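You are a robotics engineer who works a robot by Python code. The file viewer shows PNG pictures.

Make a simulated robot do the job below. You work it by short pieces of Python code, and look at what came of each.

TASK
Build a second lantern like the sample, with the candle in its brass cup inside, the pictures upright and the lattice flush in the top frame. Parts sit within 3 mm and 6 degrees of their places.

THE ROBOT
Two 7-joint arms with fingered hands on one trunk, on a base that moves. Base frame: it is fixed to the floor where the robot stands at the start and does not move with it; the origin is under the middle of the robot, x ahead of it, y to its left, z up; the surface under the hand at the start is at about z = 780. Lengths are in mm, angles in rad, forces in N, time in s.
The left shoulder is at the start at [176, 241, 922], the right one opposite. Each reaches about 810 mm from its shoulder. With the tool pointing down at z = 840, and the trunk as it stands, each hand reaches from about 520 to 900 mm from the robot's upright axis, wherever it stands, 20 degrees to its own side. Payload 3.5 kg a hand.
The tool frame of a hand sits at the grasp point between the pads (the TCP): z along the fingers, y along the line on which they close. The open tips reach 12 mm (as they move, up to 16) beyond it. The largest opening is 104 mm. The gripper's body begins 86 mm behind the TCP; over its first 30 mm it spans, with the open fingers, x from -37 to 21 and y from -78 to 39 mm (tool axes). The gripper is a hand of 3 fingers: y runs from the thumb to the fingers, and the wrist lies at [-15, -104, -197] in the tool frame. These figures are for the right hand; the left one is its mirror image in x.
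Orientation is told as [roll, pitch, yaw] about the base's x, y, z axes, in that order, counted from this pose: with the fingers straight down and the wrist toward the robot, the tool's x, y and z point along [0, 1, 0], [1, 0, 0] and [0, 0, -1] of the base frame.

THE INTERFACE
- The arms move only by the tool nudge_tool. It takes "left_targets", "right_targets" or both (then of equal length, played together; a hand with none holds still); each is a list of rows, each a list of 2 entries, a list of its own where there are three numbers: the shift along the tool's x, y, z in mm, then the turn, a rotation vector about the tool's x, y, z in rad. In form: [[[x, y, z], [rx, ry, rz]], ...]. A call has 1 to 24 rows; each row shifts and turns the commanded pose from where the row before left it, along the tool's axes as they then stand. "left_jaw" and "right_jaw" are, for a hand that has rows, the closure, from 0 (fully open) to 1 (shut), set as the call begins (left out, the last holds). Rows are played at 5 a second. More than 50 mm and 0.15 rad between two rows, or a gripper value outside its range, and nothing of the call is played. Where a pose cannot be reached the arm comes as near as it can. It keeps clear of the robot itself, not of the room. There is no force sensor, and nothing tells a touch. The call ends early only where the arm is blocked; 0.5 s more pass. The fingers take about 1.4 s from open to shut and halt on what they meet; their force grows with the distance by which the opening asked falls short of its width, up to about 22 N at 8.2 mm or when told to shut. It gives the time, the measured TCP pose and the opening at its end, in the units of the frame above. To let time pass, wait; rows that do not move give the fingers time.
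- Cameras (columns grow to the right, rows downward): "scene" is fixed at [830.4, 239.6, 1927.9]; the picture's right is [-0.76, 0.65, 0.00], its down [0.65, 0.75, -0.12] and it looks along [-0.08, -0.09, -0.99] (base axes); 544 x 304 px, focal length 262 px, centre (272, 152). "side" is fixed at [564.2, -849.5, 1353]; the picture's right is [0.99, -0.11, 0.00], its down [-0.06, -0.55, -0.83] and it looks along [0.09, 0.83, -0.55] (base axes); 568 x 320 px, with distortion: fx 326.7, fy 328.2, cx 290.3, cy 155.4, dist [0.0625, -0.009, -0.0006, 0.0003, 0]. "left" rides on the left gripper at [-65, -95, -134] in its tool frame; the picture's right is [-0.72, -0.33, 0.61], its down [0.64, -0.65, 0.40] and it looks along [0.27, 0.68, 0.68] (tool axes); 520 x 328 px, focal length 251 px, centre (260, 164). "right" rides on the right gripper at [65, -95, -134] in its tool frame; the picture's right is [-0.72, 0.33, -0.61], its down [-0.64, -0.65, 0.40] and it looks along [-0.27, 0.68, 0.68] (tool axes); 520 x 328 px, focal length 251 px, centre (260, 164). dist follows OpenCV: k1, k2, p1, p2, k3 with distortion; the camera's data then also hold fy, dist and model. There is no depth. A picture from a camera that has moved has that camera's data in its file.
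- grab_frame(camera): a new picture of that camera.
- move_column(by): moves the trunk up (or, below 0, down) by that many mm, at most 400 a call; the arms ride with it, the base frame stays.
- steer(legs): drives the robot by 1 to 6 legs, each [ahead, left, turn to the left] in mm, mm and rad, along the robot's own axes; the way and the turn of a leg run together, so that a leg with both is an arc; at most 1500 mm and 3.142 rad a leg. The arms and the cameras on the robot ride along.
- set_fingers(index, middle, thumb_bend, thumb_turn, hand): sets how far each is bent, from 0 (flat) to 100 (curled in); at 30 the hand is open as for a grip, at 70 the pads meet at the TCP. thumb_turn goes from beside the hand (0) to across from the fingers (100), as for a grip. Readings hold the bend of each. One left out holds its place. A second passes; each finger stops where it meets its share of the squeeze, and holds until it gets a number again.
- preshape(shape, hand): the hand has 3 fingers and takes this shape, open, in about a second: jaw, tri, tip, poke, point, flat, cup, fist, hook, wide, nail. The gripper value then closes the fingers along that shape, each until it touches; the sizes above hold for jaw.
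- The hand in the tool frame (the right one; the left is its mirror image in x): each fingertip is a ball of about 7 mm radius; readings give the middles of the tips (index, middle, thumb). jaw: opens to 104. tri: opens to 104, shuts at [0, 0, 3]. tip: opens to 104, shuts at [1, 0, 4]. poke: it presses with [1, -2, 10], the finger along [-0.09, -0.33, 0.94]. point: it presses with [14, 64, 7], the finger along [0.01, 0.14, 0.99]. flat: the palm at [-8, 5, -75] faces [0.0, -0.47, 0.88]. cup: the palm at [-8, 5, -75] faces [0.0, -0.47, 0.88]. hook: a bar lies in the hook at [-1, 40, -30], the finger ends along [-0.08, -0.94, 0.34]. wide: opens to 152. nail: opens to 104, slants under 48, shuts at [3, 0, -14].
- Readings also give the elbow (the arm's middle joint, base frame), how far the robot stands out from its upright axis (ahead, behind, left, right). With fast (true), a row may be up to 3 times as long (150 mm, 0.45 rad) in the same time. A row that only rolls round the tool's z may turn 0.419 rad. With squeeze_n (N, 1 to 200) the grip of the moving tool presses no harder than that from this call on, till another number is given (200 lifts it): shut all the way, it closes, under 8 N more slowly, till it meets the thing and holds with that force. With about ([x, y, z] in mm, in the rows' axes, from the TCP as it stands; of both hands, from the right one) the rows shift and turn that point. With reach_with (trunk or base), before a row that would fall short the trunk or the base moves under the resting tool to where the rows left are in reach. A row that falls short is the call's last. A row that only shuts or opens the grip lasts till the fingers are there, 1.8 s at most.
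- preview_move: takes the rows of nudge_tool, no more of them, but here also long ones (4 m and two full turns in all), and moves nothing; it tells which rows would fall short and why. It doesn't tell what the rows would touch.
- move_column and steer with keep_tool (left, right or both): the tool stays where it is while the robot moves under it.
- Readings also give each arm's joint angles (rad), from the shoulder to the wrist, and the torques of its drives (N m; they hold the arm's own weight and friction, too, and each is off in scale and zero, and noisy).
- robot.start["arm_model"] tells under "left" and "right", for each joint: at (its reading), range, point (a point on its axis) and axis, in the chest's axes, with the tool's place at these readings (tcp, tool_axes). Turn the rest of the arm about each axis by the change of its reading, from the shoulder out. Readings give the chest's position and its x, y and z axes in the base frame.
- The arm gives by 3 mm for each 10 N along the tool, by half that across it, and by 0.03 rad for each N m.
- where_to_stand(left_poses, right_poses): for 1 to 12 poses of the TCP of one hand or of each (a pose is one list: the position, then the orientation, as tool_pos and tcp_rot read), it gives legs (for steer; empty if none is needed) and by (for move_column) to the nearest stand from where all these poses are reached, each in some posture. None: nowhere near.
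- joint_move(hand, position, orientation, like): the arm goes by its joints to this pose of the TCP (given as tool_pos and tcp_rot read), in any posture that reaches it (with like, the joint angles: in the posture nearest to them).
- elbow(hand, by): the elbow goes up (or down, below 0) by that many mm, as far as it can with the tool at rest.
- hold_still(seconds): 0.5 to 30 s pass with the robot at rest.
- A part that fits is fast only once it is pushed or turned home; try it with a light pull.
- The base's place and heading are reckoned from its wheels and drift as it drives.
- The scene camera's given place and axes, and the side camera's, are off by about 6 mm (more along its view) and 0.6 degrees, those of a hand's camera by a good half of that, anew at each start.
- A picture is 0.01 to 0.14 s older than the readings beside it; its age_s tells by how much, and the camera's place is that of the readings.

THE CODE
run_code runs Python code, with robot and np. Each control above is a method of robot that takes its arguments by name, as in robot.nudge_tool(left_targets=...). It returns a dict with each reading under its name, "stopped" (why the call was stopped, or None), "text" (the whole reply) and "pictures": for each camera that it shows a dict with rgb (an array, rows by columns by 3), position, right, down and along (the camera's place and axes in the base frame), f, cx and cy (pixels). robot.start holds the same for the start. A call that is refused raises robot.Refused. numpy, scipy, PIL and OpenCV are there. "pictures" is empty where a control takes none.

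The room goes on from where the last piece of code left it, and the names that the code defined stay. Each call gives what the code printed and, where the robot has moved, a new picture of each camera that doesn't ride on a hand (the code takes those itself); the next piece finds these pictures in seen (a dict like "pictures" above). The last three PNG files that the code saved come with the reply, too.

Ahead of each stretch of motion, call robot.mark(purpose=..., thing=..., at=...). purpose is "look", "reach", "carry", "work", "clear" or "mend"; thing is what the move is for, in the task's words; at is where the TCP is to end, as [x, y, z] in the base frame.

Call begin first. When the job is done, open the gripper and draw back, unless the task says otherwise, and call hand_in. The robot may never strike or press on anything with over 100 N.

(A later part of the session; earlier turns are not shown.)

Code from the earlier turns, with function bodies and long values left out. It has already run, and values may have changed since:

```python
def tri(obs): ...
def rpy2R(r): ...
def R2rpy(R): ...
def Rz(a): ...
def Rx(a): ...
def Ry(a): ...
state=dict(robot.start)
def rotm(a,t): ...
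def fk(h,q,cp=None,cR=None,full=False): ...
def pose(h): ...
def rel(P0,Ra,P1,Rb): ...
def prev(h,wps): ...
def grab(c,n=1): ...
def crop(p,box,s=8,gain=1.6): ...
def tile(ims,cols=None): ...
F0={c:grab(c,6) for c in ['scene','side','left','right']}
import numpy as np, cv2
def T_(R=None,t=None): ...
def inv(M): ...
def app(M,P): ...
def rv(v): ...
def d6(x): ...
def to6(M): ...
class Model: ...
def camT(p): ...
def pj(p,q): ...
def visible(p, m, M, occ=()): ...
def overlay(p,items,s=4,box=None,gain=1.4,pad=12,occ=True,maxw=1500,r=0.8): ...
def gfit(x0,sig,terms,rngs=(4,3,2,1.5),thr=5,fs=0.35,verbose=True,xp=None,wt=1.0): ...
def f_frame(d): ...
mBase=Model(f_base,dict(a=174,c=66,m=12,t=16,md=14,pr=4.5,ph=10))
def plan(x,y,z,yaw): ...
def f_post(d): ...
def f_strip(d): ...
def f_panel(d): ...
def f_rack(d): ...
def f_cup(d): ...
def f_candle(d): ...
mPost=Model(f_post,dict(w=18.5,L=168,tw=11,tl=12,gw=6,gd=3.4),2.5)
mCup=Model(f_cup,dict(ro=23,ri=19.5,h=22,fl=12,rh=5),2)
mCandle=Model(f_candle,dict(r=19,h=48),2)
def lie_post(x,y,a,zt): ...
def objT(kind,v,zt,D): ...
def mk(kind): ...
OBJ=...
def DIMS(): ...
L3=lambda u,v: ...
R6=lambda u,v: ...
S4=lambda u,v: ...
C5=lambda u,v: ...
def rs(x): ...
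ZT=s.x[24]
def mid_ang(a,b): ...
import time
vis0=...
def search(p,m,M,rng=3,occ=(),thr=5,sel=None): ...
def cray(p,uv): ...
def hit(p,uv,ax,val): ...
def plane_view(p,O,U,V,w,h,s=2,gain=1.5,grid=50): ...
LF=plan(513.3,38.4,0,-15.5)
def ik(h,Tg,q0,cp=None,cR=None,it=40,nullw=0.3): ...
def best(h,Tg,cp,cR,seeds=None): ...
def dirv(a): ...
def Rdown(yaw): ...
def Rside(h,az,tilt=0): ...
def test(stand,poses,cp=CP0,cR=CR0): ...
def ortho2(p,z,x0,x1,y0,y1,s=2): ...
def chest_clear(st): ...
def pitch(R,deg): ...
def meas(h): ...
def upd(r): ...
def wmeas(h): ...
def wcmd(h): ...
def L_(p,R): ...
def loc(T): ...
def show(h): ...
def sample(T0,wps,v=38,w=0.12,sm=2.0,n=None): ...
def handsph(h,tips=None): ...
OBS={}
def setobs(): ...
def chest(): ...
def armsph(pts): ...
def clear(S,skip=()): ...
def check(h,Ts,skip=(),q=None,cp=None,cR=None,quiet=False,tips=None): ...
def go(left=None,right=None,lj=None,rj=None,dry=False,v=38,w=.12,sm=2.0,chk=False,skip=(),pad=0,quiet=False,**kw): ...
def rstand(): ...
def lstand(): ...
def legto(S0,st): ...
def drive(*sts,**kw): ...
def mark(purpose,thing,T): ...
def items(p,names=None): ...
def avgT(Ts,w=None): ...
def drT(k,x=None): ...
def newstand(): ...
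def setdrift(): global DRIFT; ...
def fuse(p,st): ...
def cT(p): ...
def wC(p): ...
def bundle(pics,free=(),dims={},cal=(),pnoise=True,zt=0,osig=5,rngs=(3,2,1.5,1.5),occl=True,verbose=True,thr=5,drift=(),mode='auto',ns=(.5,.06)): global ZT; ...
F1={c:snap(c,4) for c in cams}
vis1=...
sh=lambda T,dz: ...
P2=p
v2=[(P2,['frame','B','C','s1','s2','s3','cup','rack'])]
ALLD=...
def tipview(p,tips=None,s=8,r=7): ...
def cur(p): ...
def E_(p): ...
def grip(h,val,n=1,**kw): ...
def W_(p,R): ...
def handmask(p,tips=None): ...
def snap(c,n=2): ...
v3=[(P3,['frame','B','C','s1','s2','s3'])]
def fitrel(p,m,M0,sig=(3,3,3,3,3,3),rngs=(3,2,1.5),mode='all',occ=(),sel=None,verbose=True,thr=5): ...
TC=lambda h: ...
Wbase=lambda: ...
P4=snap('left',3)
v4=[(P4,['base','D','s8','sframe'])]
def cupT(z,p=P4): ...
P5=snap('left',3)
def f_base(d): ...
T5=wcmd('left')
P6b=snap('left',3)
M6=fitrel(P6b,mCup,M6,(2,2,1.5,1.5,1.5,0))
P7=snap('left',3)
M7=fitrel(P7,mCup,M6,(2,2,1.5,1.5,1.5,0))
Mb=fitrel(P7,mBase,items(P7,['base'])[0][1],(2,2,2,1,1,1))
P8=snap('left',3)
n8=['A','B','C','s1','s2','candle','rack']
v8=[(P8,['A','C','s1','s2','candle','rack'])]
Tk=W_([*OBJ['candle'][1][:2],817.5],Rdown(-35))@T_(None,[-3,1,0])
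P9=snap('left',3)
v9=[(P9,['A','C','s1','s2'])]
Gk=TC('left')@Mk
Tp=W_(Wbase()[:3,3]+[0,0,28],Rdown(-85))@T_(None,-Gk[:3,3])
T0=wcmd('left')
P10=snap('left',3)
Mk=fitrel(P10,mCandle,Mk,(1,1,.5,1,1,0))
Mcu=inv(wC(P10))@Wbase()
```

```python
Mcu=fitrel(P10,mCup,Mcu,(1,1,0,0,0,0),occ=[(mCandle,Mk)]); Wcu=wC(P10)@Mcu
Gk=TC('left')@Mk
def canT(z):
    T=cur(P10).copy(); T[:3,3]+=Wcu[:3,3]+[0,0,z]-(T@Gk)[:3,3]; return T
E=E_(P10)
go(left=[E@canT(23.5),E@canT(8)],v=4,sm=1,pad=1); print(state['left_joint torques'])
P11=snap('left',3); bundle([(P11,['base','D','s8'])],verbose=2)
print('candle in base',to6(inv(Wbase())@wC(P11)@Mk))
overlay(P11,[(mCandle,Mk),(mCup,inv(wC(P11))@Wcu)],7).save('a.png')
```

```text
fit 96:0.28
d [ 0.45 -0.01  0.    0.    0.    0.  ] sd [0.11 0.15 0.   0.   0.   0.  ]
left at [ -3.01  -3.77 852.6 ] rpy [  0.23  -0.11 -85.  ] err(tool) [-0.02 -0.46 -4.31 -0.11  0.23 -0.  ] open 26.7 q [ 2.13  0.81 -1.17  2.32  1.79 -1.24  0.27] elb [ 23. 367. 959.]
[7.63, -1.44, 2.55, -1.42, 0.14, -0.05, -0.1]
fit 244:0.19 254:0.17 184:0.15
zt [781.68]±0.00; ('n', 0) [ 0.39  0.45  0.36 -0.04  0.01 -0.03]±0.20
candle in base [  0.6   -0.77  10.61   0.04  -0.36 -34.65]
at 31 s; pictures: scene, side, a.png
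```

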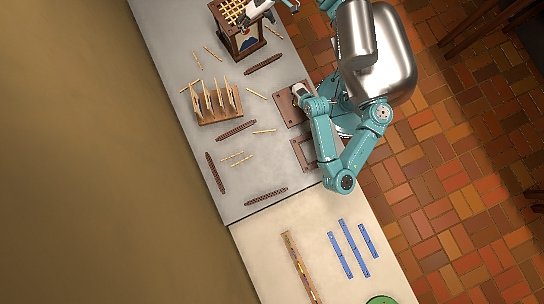

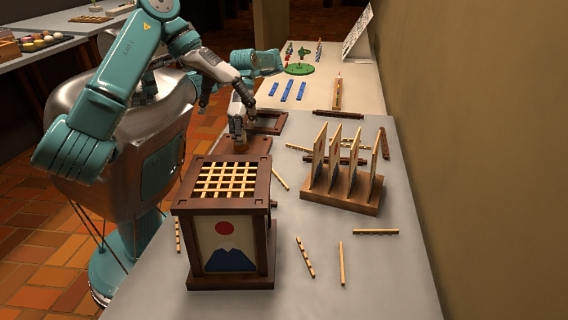

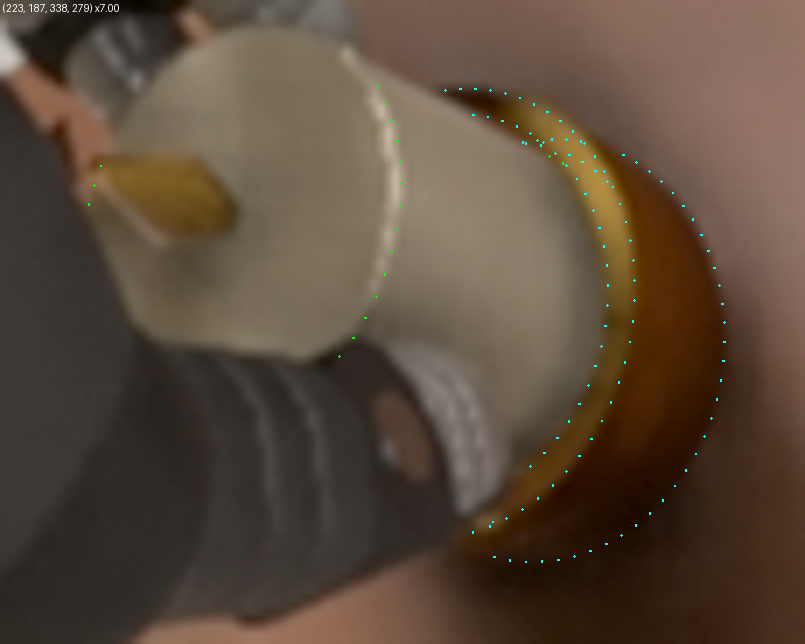

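```python
def endcrop(p,n,end,s=14,r=22):
    M=items(p,[n])[0][1]; uv=pj(p,app(M,[0,0,end*(mPost.dims['L']/2)])); u,v=uv.astype(int)
    return crop(p,(u-r,v-r,u+r,v+r),s*22/r,1.7)
ims=[endcrop(P2,'C',-1,11),endcrop(P8,'C',1,11),endcrop(P9,'A',1,11),endcrop(P4,'C',-1,11),endcrop(F1['right'],'C',-1,11),endcrop(F1['right'],'D',1,11),endcrop(F0['right'],'D',1,11),endcrop(P2,'B',1,11),endcrop(P10,'D',-1,11)]
tile(ims,3).save('a.png')
```

```text
at 31 s; pictures: a.png
```

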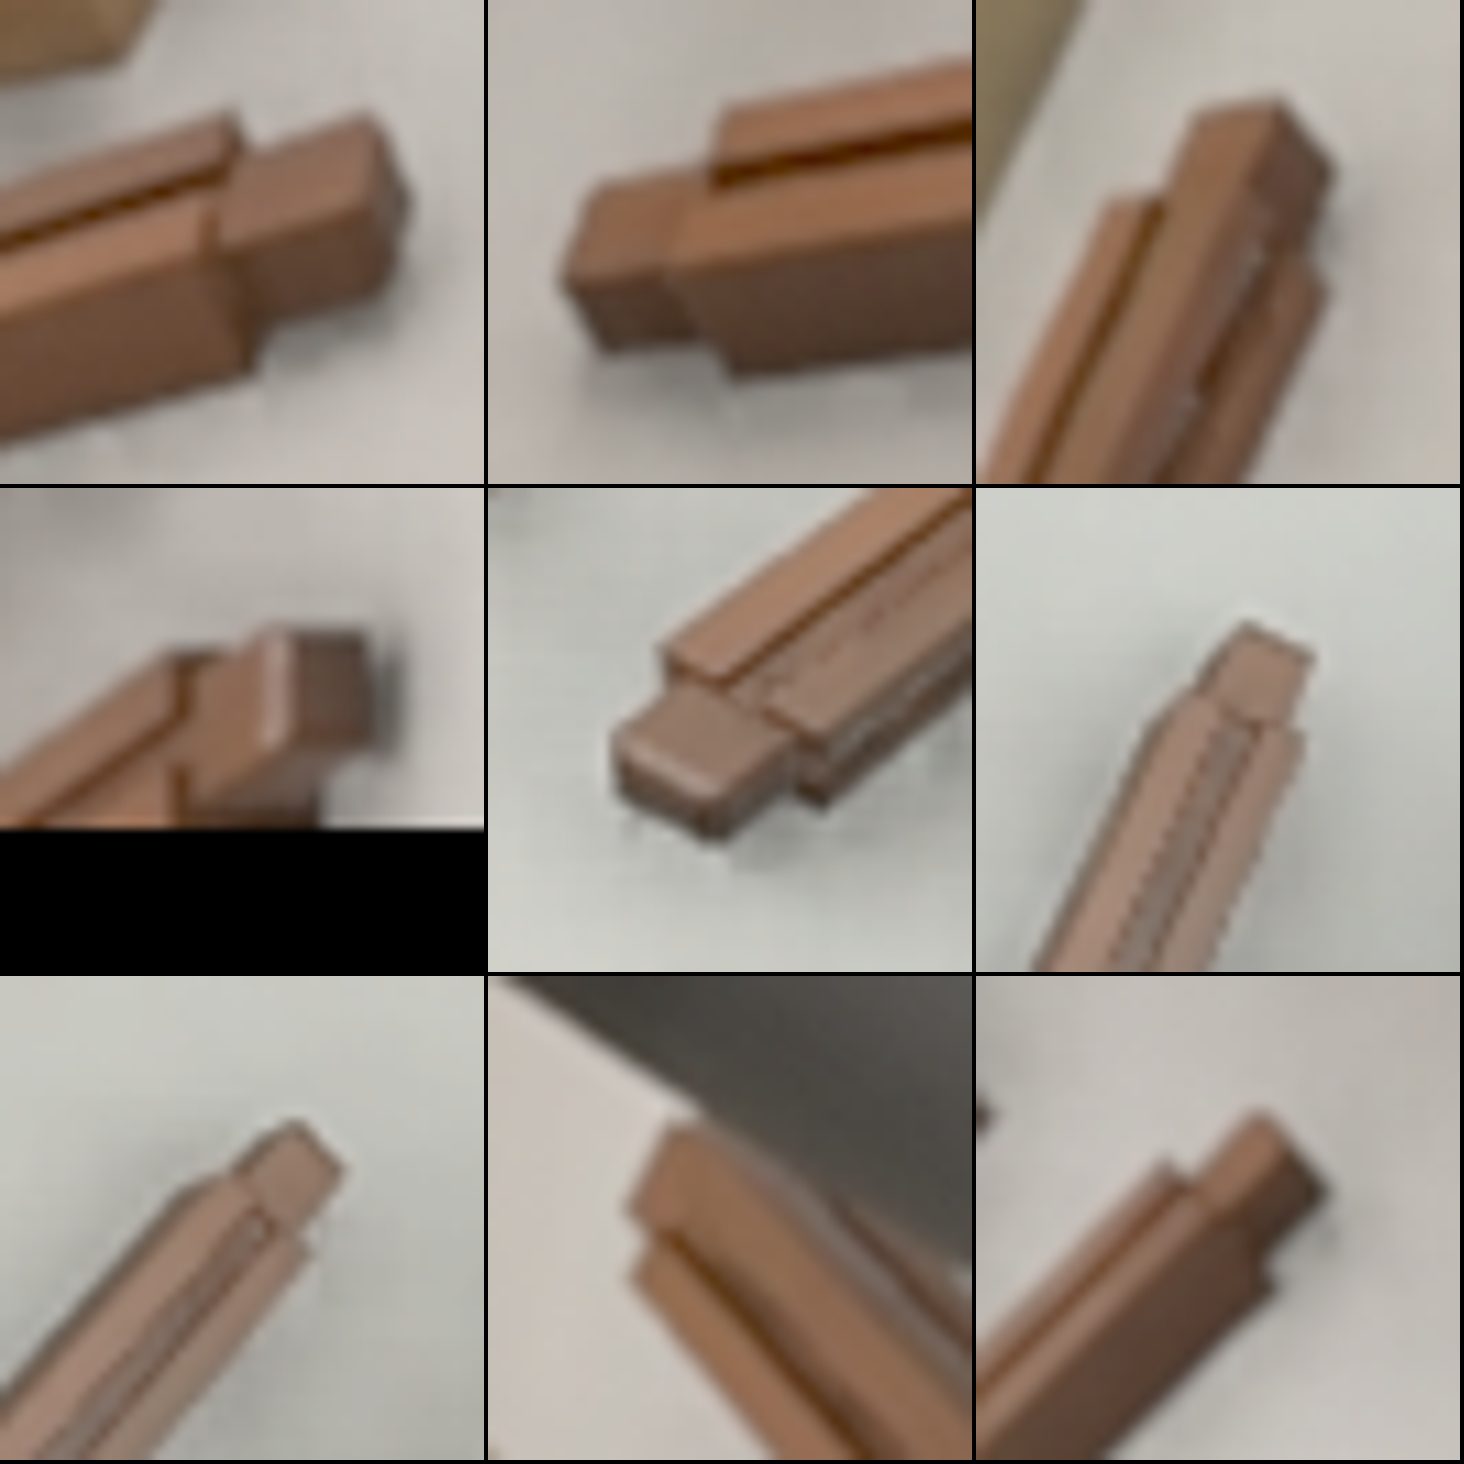

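```python
mark('clear','candle',sh(wcmd('left'),60))
grip('left',0.45)
Wpost=lambda n: objT('post',OBJ[n][1],ZT,DIMS())
mark('reach','post',Wpost('D'))
r=upd(robot.set_fingers(index=40,middle=40,thumb_bend=75,hand='right'))
print(r['right_fingertips'],r['right_bend'],r['right_opening'],r['right_shape'])
p=snap('right'); tile([tipview(p,s=6),crop(grab('side'),(180,40,280,130),8)]).save('a.png')
```

```text
left at [ -3.48  -2.87 849.3 ] rpy [  0.11   0.17 -84.94] err(tool) [-0.41 -1.4  -1.01  0.17  0.11 -0.06] open 57.0 q [ 2.12  0.81 -1.17  2.32  1.79 -1.24  0.27] elb [ 22. 367. 957.]
tips [ -5.6  36.    4.4  10.9  35.    3.6  -0.2 -36.7   3.5] bend [48.0, 48.0, 48.0, 100.0]
[[5.5, 47.3, 4.8], [-11.0, 46.1, 4.1], [8.3, -0.4, -0.2]] [40.0, 40.0, 76.0, 98.0] 31.6 fingers
at 33 s; pictures: scene, side, a.png
```

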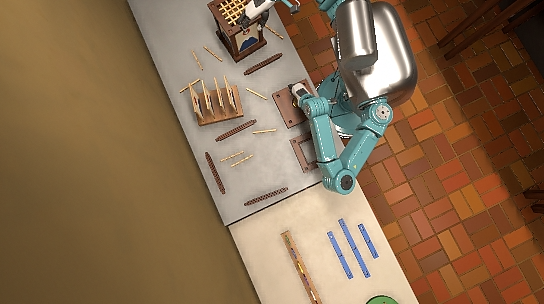

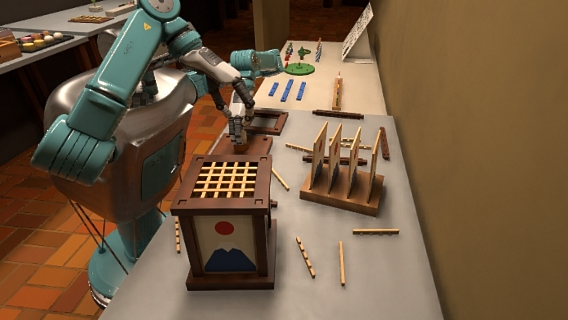

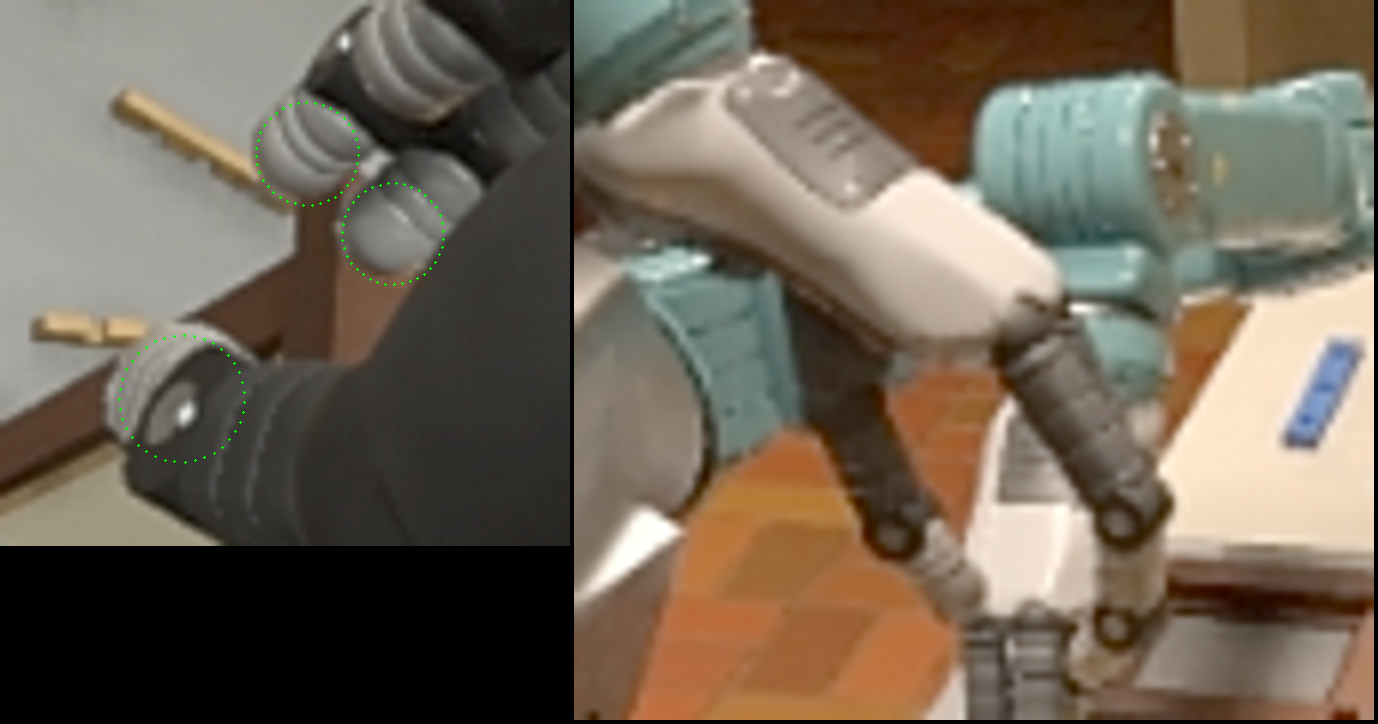

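```python
OBS['candle']=(LF@T_(None,[0,0,838]),[19,19,36])
def postgrip(n,ysign,off,yc=0,zc=3.5,roll=0,dz=.5):
    """tool pose over lying post n; ysign=+1: fingers on the grooved side; off along the post's local z"""
    Wp=Wpost(n); y=Wp[:3,1]*ysign; z=np.array([0,0,-1.]); R=pitch(np.c_[np.cross(y,z),y,z],roll)
    return T_(R,app(Wp,[dz,0,off]))@T_(None,[0,-yc,-zc])
TA=postgrip('A',-1,25); TD=postgrip('D',1,25,yc=8.5,roll=4)
print(loc(TA)[:3,3],np.degrees(R2rpy(loc(TA)[:3,:3])),loc(TD)[:3,3],np.degrees(R2rpy(loc(TD)[:3,:3])))
T0=wcmd('left'); wl=[sh(T0,65),sh(TA,75),(sh(TA,38),25)]
wr=[sh(TD,190),(sh(TD,38),35)]
go(left=wl,right=wr,dry=True)
```

```text
[452.67 102.67 794.41] [ 0.    0.   -0.12] [  83.72 -222.58  793.81] [  0.    -4.   -85.75]
left 18 rows ikerr 1290 margin (np.float64(0.0), 6, 15) q [ 2.43  0.62 -2.01  1.39  1.03 -1.11 -3.  ] elb [  36.  317. 1014.] {('candle', 'hand'): (5, 0, 20), ('wall', 'hand'): (2, 16, 10)}
right 18 rows ikerr 4 margin (np.float64(0.0), 1, 11) q [ 2.74  0.16 -2.08  1.74  1.9  -1.8   2.61] elb [ -84. -329. 1111.] {('sample', 'hand'): (19, 12, 11)}
arm-arm 94.0
left hand would fall short: row 15, 16 (row 15: the arm is stretched; short by 4.0 mm and 0.0 rad; no clear posture reaches the last pose from here; it does with the base 100.0 mm ahead and 0.0 to the left; it does with the tool turned by [0.244, -0.454, 0.0] rad about the base axes; with reach_with the robot looks for a place from which the rows are in reach)
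at 33 s; pictures: scene, side
```

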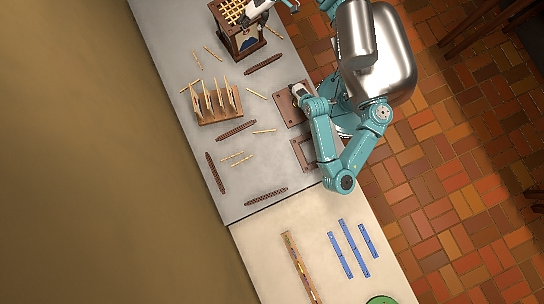

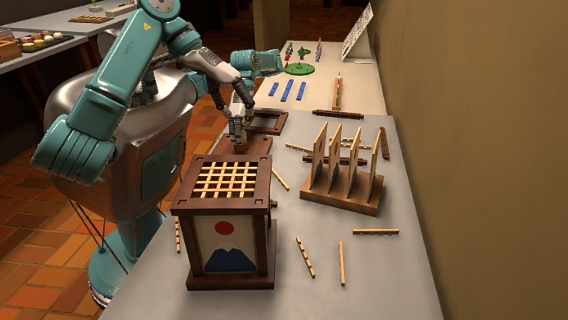

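```python
S2=(-438,20,-18)
def ride(T,st): return rstand()@inv(LF@plan(st[0],st[1],0,st[2]))@T
print(chest_clear(S2)); test(S2,[('A','left',loc(sh(TA,45))[:3,3],loc(TA)[:3,:3])])
TAw=ride(sh(TA,45),S2); print(loc(TAw)[:3,3])
wl=[sh(T0,65),sh(TAw,35),(TAw,25)]
wr=[sh(TD,120),(sh(TD,38),30)]
go(left=wl,right=wr,dry=True)
```

```text
(-170, -122)
stand (-438, 20, -18)
  A          left  err     0 marg 0.70 j4 [ 2.18  0.52 -1.41  0.74  1.16 -1.26  0.54] elb [101. 230. 969.]
[422.73 206.25 839.41]
left 19 rows ikerr 0 margin (np.float64(0.21), 4, 0) q [ 2.18  0.53 -1.43  0.76  1.18 -1.26  0.55] elb [ 57. 287. 970.] {('candle', 'hand'): (5, 0, 20)}
right 19 rows ikerr 0 margin (np.float64(0.07), 6, 8) q [ 2.74  0.16 -2.08  1.74  1.9  -1.8   2.61] elb [ -83. -329. 1111.] {('sample', 'hand'): (9, 8, 15)}
arm-arm 176.0
every row is in reach
at 33 s; pictures: scene, side
```

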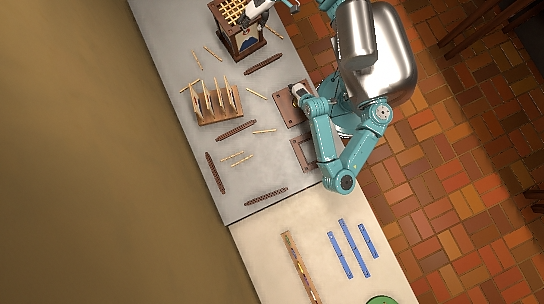

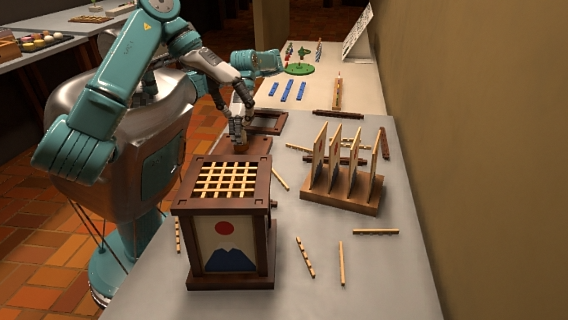

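```python
lsh=lambda T,a,b,z: T_(None,LF[:3,:3]@[a,b,z])@T
wr=[lsh(TD,0,25,135),(sh(TD,38),30)]
mark('reach','post',TD)
go(left=wl,right=wr,chk=True)
Q1=snap('right',3); P12=snap('left',3)
overlay(Q1,items(Q1),3,box=(0,0,520,328)).save('a.png'); overlay(P12,items(P12),3,box=(0,0,520,328)).save('b.png')
```

```text
left 19 rows ikerr 0 margin (np.float64(0.21), 4, 0) q [ 2.18  0.53 -1.43  0.76  1.18 -1.26  0.55] elb [ 57. 287. 970.] {('candle', 'hand'): (5, 0, 20)}
right 19 rows ikerr 0 margin (np.float64(0.05), 6, 10) q [ 2.74  0.16 -2.08  1.74  1.9  -1.8   2.61] elb [ -84. -329. 1111.] {('sample', 'hand'): (20, 18, 11)}
arm-arm 165.0
left at [423.76 205.9  839.4 ] rpy [ 0.23 -0.06  7.82] err(tool) [-0.49  0.97  0.01 -0.06  0.23  0.12] open 57.1 q [ 2.18  0.52 -1.42  0.75  1.17 -1.27  0.54] elb [ 54. 285. 968.]
right at [  83.65 -222.69  832.  ] rpy [  0.11  -4.01 -85.69] err(tool) [-0.08  0.12 -0.18 -0.01  0.12 -0.07] open 30.4 q [ 2.68  0.19 -2.    1.74  1.85 -1.87  2.63] elb [ -78. -341. 1094.]
at 38 s; pictures: scene, side, a.png, b.png
```

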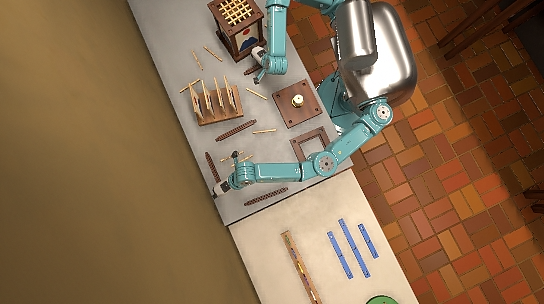

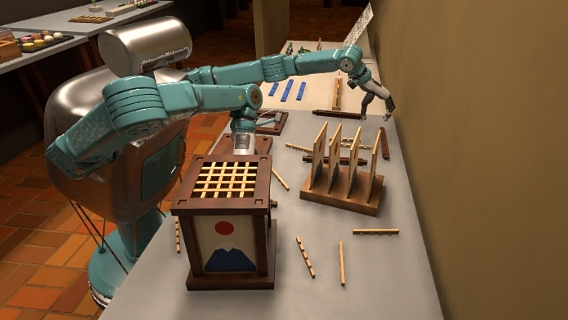

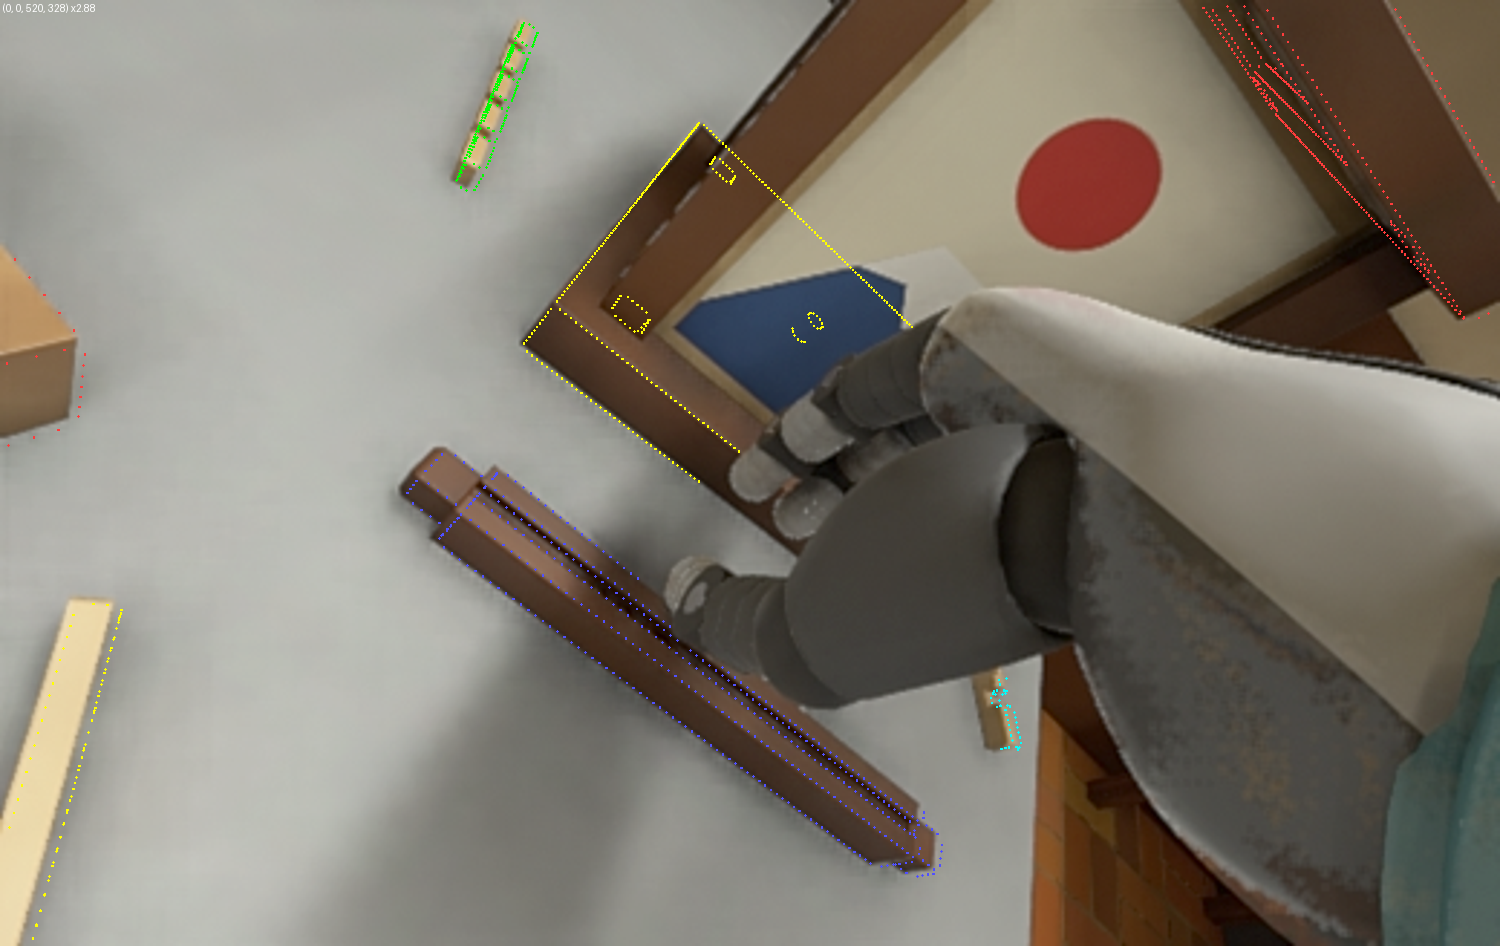

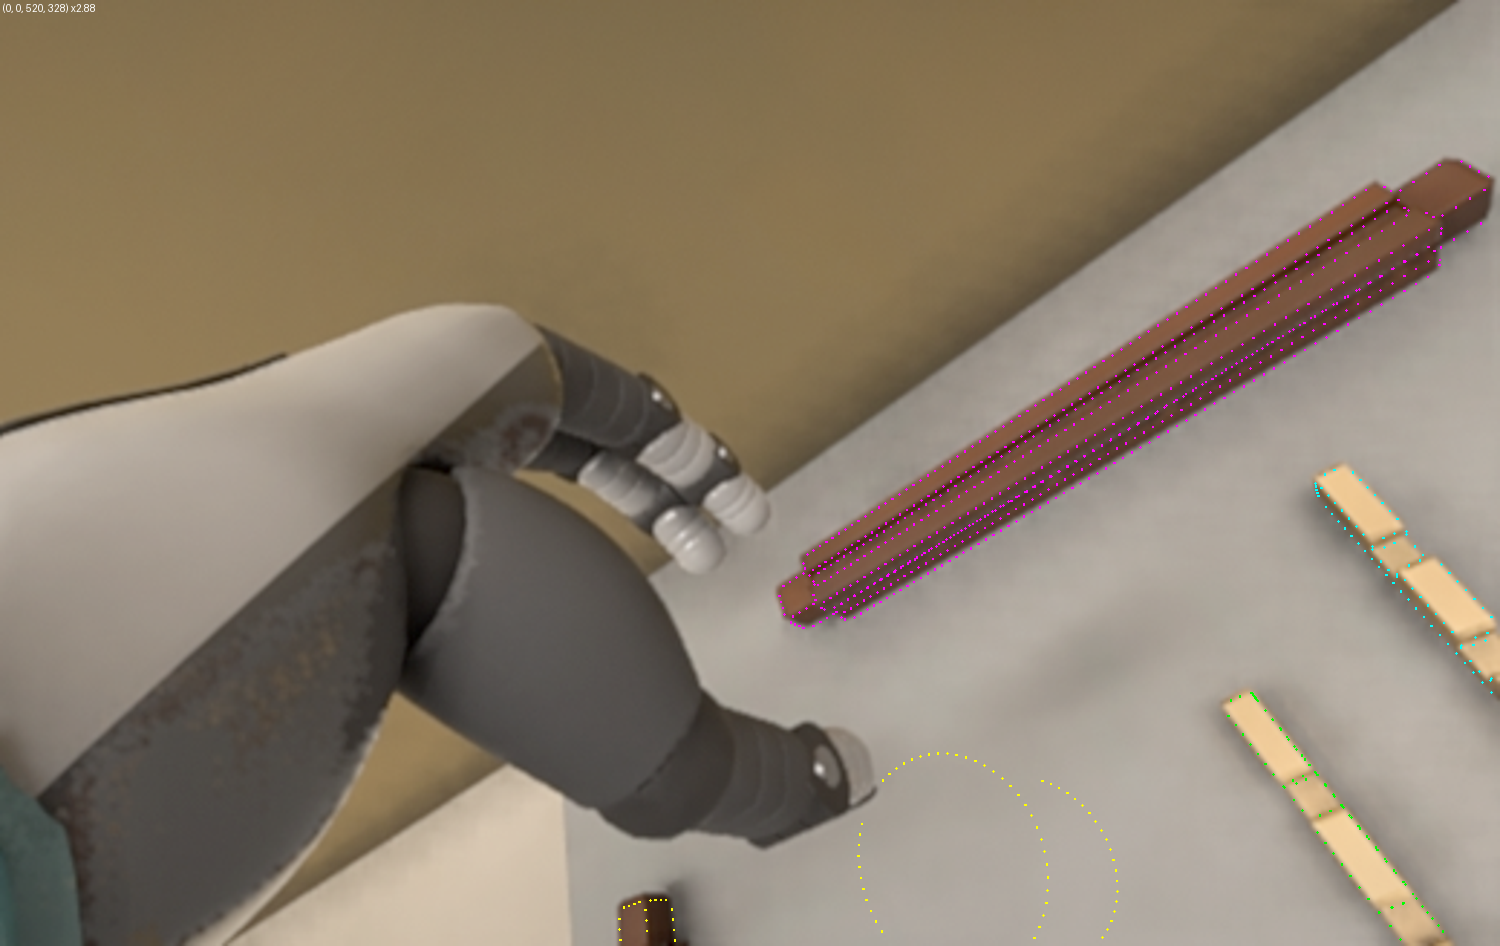

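```python
OCC=('panel','rack','sframe','base')
q1=[(Q1,['D','s4','s7','rack'])]; v12=[(P12,['A','s1','s2'])]
bundle(q1,rngs=(6,4,3),mode='sil',ns=(3,.4),verbose=2); bundle(v12,rngs=(3,2),ns=(1,.15),verbose=2)
VIS=vis0[:3]+vis1+v2+v3+v4+v8+v9+[(P10,['base','D','s8'])]+q1+v12
ALLD['post']=['w','L','tw','tl','gw','gd']; ALLD['strip']=['L','w','h','p','n']
t0=time.time(); bundle(VIS,[n for n in OBJ if n not in('sbase','cup')],dims={k:v for k,v in ALLD.items() if k!='cup'},cal=['side','left','right'],zt=3,drift=[1],rngs=(2,1.5,1.5),verbose=2) if 0 else None
OBJ['cup']=('cup',[759.34,189.81,0])
bundle(VIS,[n for n in OBJ if n!='sbase'],dims=ALLD,cal=['side','left','right'],zt=3,drift=[1],rngs=(2,1.5,1.5),verbose=2); print(time.time()-t0)
tile([overlay(Q1,items(Q1,['D']),7)]).save('a.png'); overlay(P12,items(P12,['A']),6).save('b.png')
```

```text
fit 132:0.16 56:0.60 114:0.25 14:0.18
zt [781.68]±0.00; ('n', 0) [-1.51  0.64 -0.42 -0.01  0.78 -0.15]±0.41
fit 597:0.42 72:0.25 84:0.17
zt [781.68]±0.00; ('n', 0) [-0.56  0.22  0.28 -0.12  0.23 -0.09]±0.27
fit 385:0.10 1047:0.16 528:0.50 628:0.33 449:0.29 193:0.15 191:0.19 184:0.15 138:0.17 252:0.49 87:0.30 77:0.14 232:0.07 605:0.26 607:0.33 304:0.30 198:0.11 199:0.13 188:0.15 187:0.10 219:0.16 88:0.15 191:0.18 192:0.23 123:0.54 99:0.61 65:0.25 212:0.07 1102:0.16 607:0.51 167:0.18 191:0.08 184:0.33 202:0.17 199:0.35 225:0.27 234:0.11 222:0.49 212:0.47 209:0.40 218:0.50 1068:0.20 349:0.16 399:0.13 357:0.38 454:0.19 199:0.12 199:0.12 184:0.09 184:0.22 266:0.38 201:0.13 607:0.20 413:0.38 188:0.17 188:0.11 202:0.07 423:0.20 132:0.16 381:0.18 472:0.13 74:0.17 168:0.14 186:0.11 262:0.13 110:0.09 114:0.09 255:0.27 316:0.13 60:0.21 171:0.14 187:0.13 259:0.26 225:0.24 184:0.11 304:0.34 503:0.28 296:0.20 205:0.12 204:0.13 80:0.11 21:0.05 347:0.26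 175:0.13 204:0.14 201:0.14 276:0.22 211:0.19 189:0.14 402:0.07 78:0.13 191:0.25 15:0.28 543:0.23 85:0.10 84:0.15
zt [780.94]±1.38; base [513.59  37.66 -15.43]±0.46; frame [593.54 239.43 -17.47]±0.53; A [ 985.01   40.56 -105.67]±0.65; B [881.3  260.55 -19.82]±0.81; C [797.2  -44.75 -13.43]±0.56; D [ 508.91 -202.87  -11.26]±0.54; s1 [861.71  75.3  -12.34]±0.58; s2 [883.1   31.6  -17.46]±0.59; s3 [704.16  38.84 -33.65]±0.52; s4 [ 620.83 -113.84  -68.45]±0.51; s5 [ 825.4  -338.83   -5.68]±0.81; s6 [ 724.93 -414.08 -101.78]±0.78; s7 [ 650.87 -389.54  -79.55]±0.69; s8 [ 368.91 -291.76  -78.32]±0.60; cup [759.89 189.63   0.  ]±0.57; candle [917.54 123.96   0.  ]±0.66; rack [ 787.08 -181.15  -27.07]±0.59; p1 [ 724.28 -148.79  -26.91    7.09]±0.64; p2 [ 761.3  -166.98  -27.08    4.24]±0.67; p3 [ 806.97 -188.88  -27.99    4.01]±0.70; p4 [ 851.21 -211.81  -27.44    4.49]±0.74; sframe [ 504.4  -363.35   -6.63  208.74]±0.64; ('base', 'a') [169.24]±0.16; ('base', 'c') [63.84]±0.07; ('base', 'm') [12.36]±0.08; ('base', 't') [23.46]±0.17; ('base', 'pr') [3.98]±0.12; ('base', 'ph') [9.89]±0.46; ('frame', 'a') [159.49]±0.15; ('frame', 'c') [63.78]±0.07; ('frame', 'm') [12.8]±0.07; ('frame', 't') [15.09]±0.09; ('frame', 'o') [107.27]±0.13; ('frame', 'i') [92.06]±0.17; ('frame', 'r') [11.54]±0.12; ('post', 'w') [17.51]±0.03; ('post', 'L') [169.26]±0.20; ('post', 'tw') [11.47]±0.08; ('post', 'tl') [13.09]±0.11; ('post', 'gw') [4.65]±0.08; ('post', 'gd') [3.19]±0.12; ('strip', 'L') [105.95]±0.15; ('strip', 'w') [6.14]±0.03; ('strip', 'h') [11.34]±0.06; ('strip', 'p') [21.96]±0.05; ('strip', 'n') [7.08]±0.10; ('cup', 'ro') [23.8]±0.08; ('cup', 'ri') [20.81]±0.09; ('cup', 'h') [20.24]±0.24; ('cup', 'fl') [8.86]±0.24; ('cup', 'rh') [5.53]±0.12; ('candle', 'r') [19.1]±0.08; ('candle', 'h') [44.18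]±0.29; ('panel', 'W') [116.17]±0.34; ('panel', 'H') [165.7]±0.84; ('panel', 't') [2.66]±0.48; ('rack', 'a') [199.03]±0.32; ('rack', 'b') [139.61]±0.17; ('rack', 'h') [29.02]±0.12; side [-0.35 -1.64 -6.17  0.19  0.31  0.27]±1.18; left [ 1.16 -2.62  2.13 -0.34 -0.14  0.33]±0.89; right [ 1.67  1.17  2.48  0.29  0.11 -0.04]±0.92; ('dr', 1) [-0.92  2.61  0.67]±0.51; ('n', 0) [ 0.12 -0.24  0.07 -0.04 -0.03  0.06]±0.38; ('n', 1) [-0.64  0.19  0.01  0.06 -0.    0.02]±0.38; ('n', 3) [-0.18 -0.02  0.14  0.03  0.02  0.03]±0.31; ('n', 4) [ 0.31 -0.18  0.12 -0.02 -0.05  0.  ]±0.39; ('n', 5) [ 0.23 -0.56 -0.75  0.04  0.    0.01]±0.26; ('n', 6) [-0.5   0.3   0.05 -0.01 -0.03 -0.05]±0.24; ('n', 7) [-0.02  0.09  0.39 -0.   -0.03 -0.02]±0.31; ('n', 8) [ 0.14 -0.11 -0.14  0.03  0.04  0.01]±0.27; ('n', 9) [ 0.2   0.07  0.18 -0.01  0.02  0.02]±0.26; ('n', 10) [ 0.09  0.2  -0.23 -0.02 -0.01 -0.04]±0.32; ('n', 11) [ 0.43  0.06 -0.06 -0.02  0.05 -0.02]±0.41; ('n', 12) [-0.01  0.09  0.34 -0.04  0.02  0.  ]±0.33
39.890472412109375
at 38 s; pictures: a.png, b.png
```

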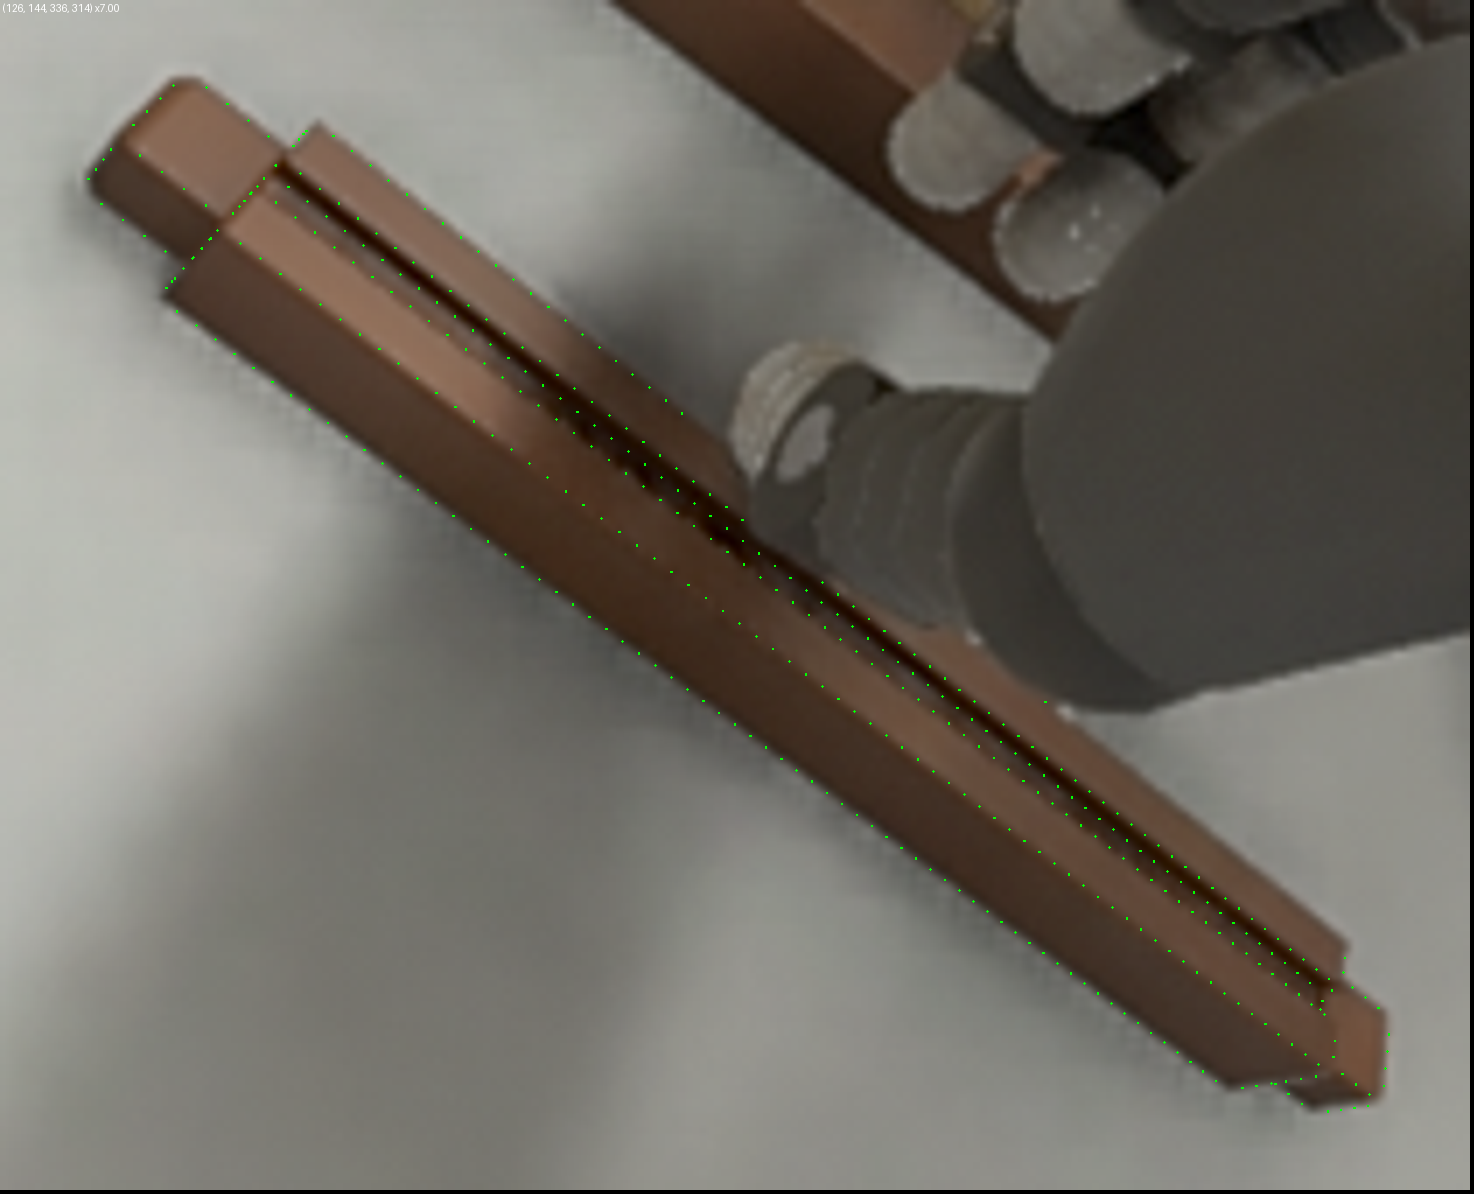

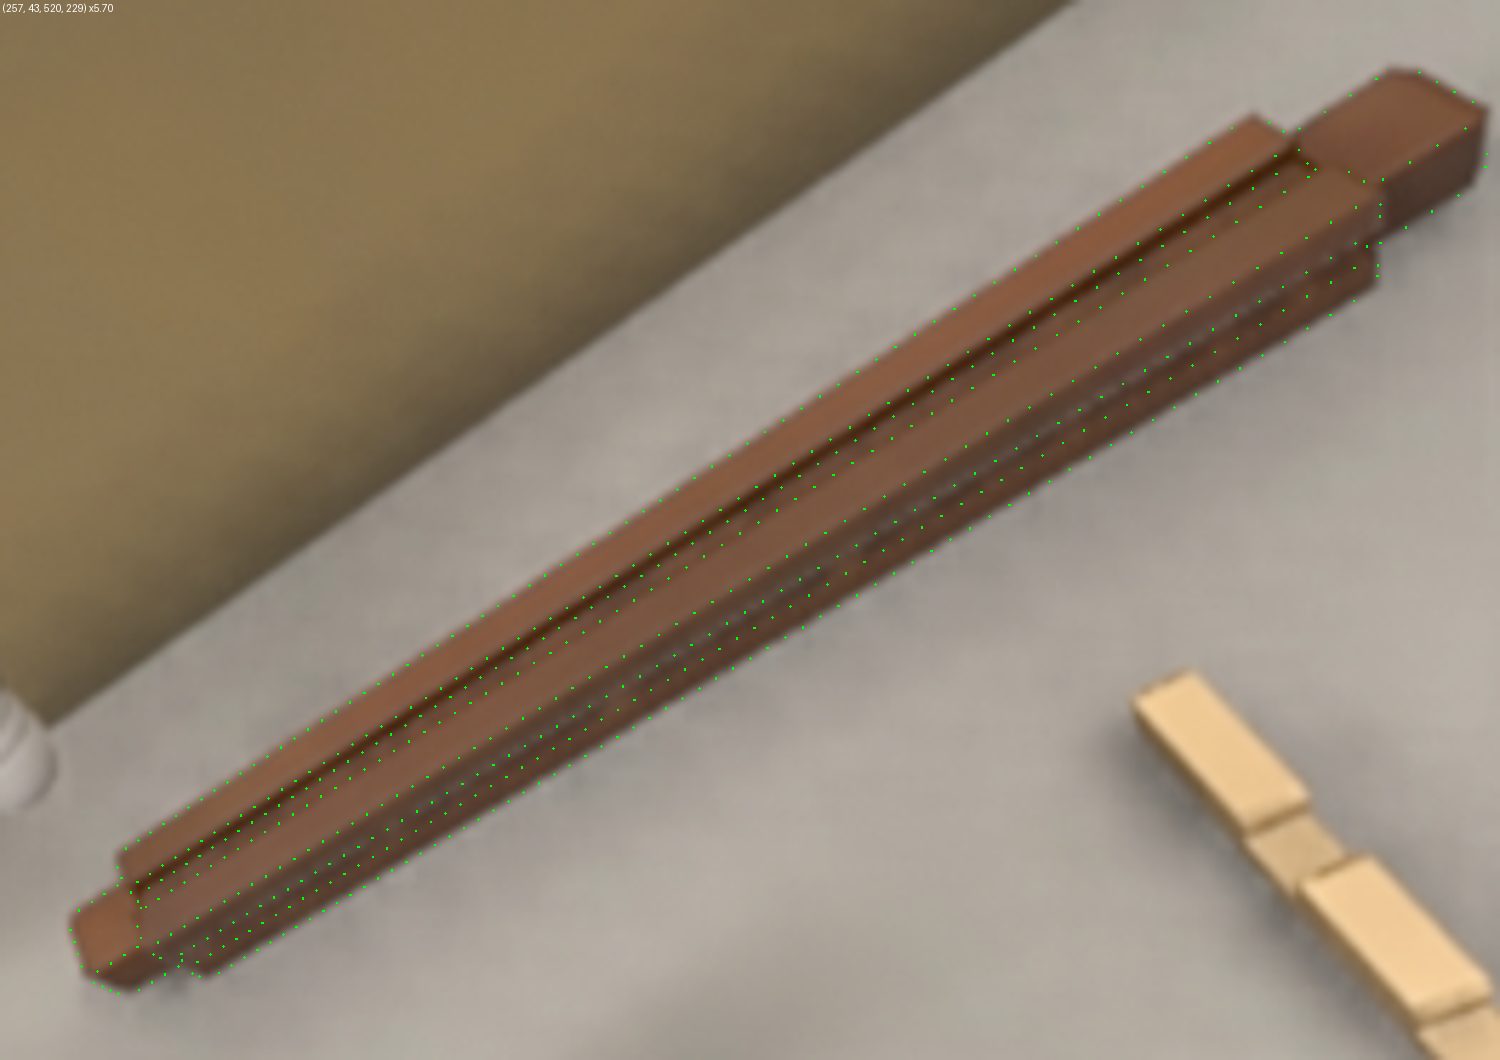

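```python
def fingers(h,i,m,t):
    r=upd(robot.set_fingers(index=i,middle=m,thumb_bend=t,hand=h)); print('tips',np.array(r[h+'_fingertips']).ravel(),r[h+'_bend'],r[h+'_opening']); return r
fingers('right',51,51,65)
TD=postgrip('D',1,25,yc=8.3,roll=4)
print(to6(inv(cur(Q1))@TD))
go(right=[E_(Q1)@TD],left=[wcmd('left')],lj=0.68,v=14)
Q2=snap('right',3); bundle([(Q2,['D','s7','s4'])],verbose=2)
print('post in tool',to6(inv(TD)@cur(Q2)),(inv(cur(Q2))@Wpost('D'))[:3,3])
overlay(Q2,items(Q2,['D']),6).save('a.png')
```

```text
tips [  6.1  32.1   3.2 -11.1  32.    3.8   6.6 -15.1   2.1] [51.0, 51.0, 65.0, 98.0] 31.5
[ 1.76 -1.61 39.46  0.01 -0.07  0.04]
left at [423.97 206.16 839.4 ] rpy [0.11 0.06 7.75] err(tool) [-0.41  0.85  0.01  0.06  0.11  0.17] open 29.9 q [ 2.19  0.52 -1.42  0.75  1.17 -1.27  0.54] elb [ 55. 284. 969.]
right at [  85.78 -222.9   794.2 ] rpy [  0.    -4.01 -85.59] err(tool) [ 0.03 -0.28 -1.89 -0.02  0.08 -0.22] open 31.4 q [ 2.63  0.17 -2.05  1.77  1.81 -1.8   2.69] elb [ -65. -337. 1080.]
fit 289:0.25 100:0.16 81:0.13
zt [780.94]±0.00; ('n', 0) [ 0.43  0.64  0.41 -0.06  0.01  0.05]±0.18
post in tool [ 0.09 -1.04 -0.46  0.    0.03 -0.08] [-25.1    9.27   4.45]
at 40 s; pictures: scene, side, a.png
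```

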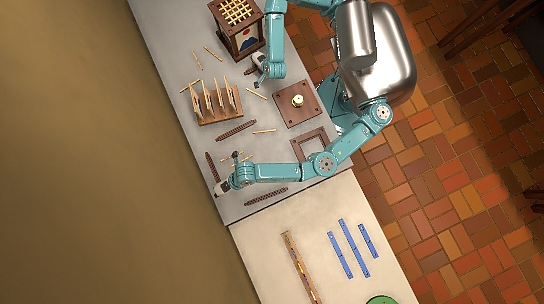

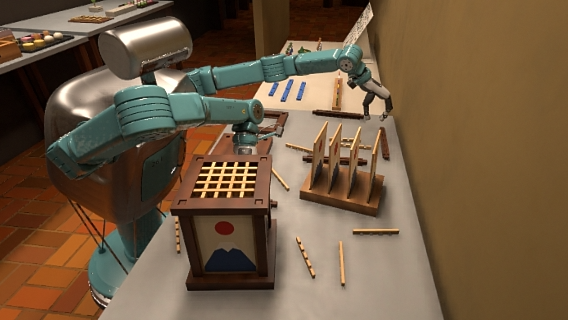

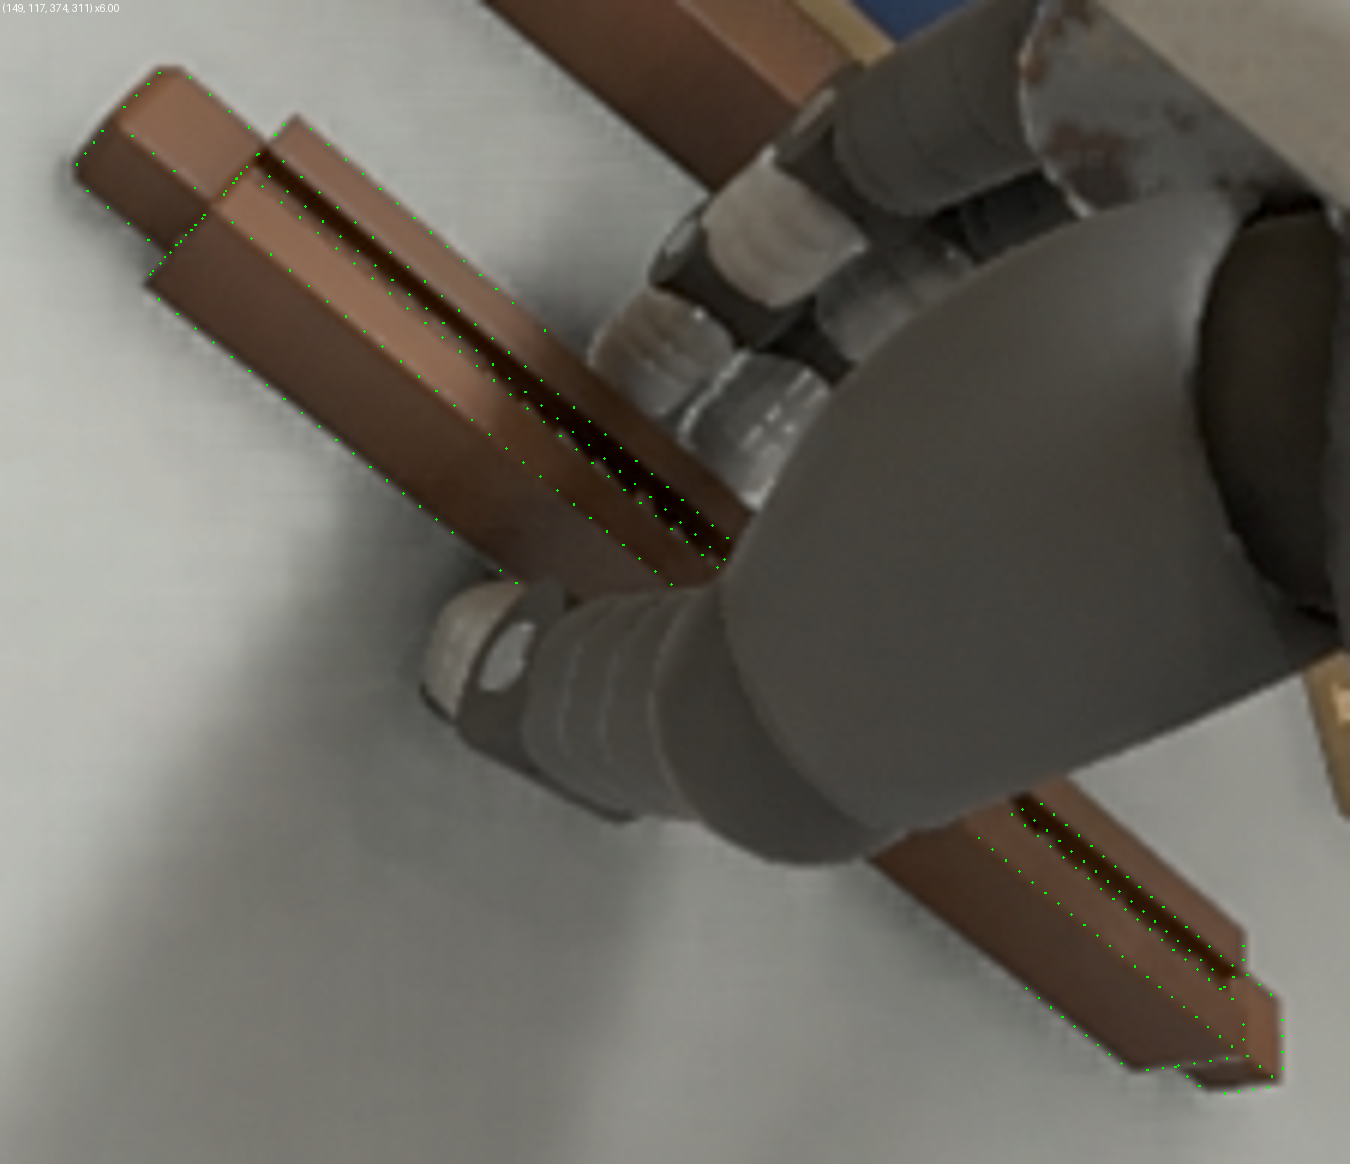

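```python
r=upd(robot.set_fingers(index=46,middle=46,thumb_bend=68,thumb_turn=100,hand='right')); print(r['right_fingertips'],r['right_bend'])
```

```text
[[5.6, 37.5, 3.6], [-11.9, 37.7, 4.4], [1.8, -10.9, 2.1]] [46.0, 46.0, 67.0, 100.0]
at 41 s; pictures: scene, side
```

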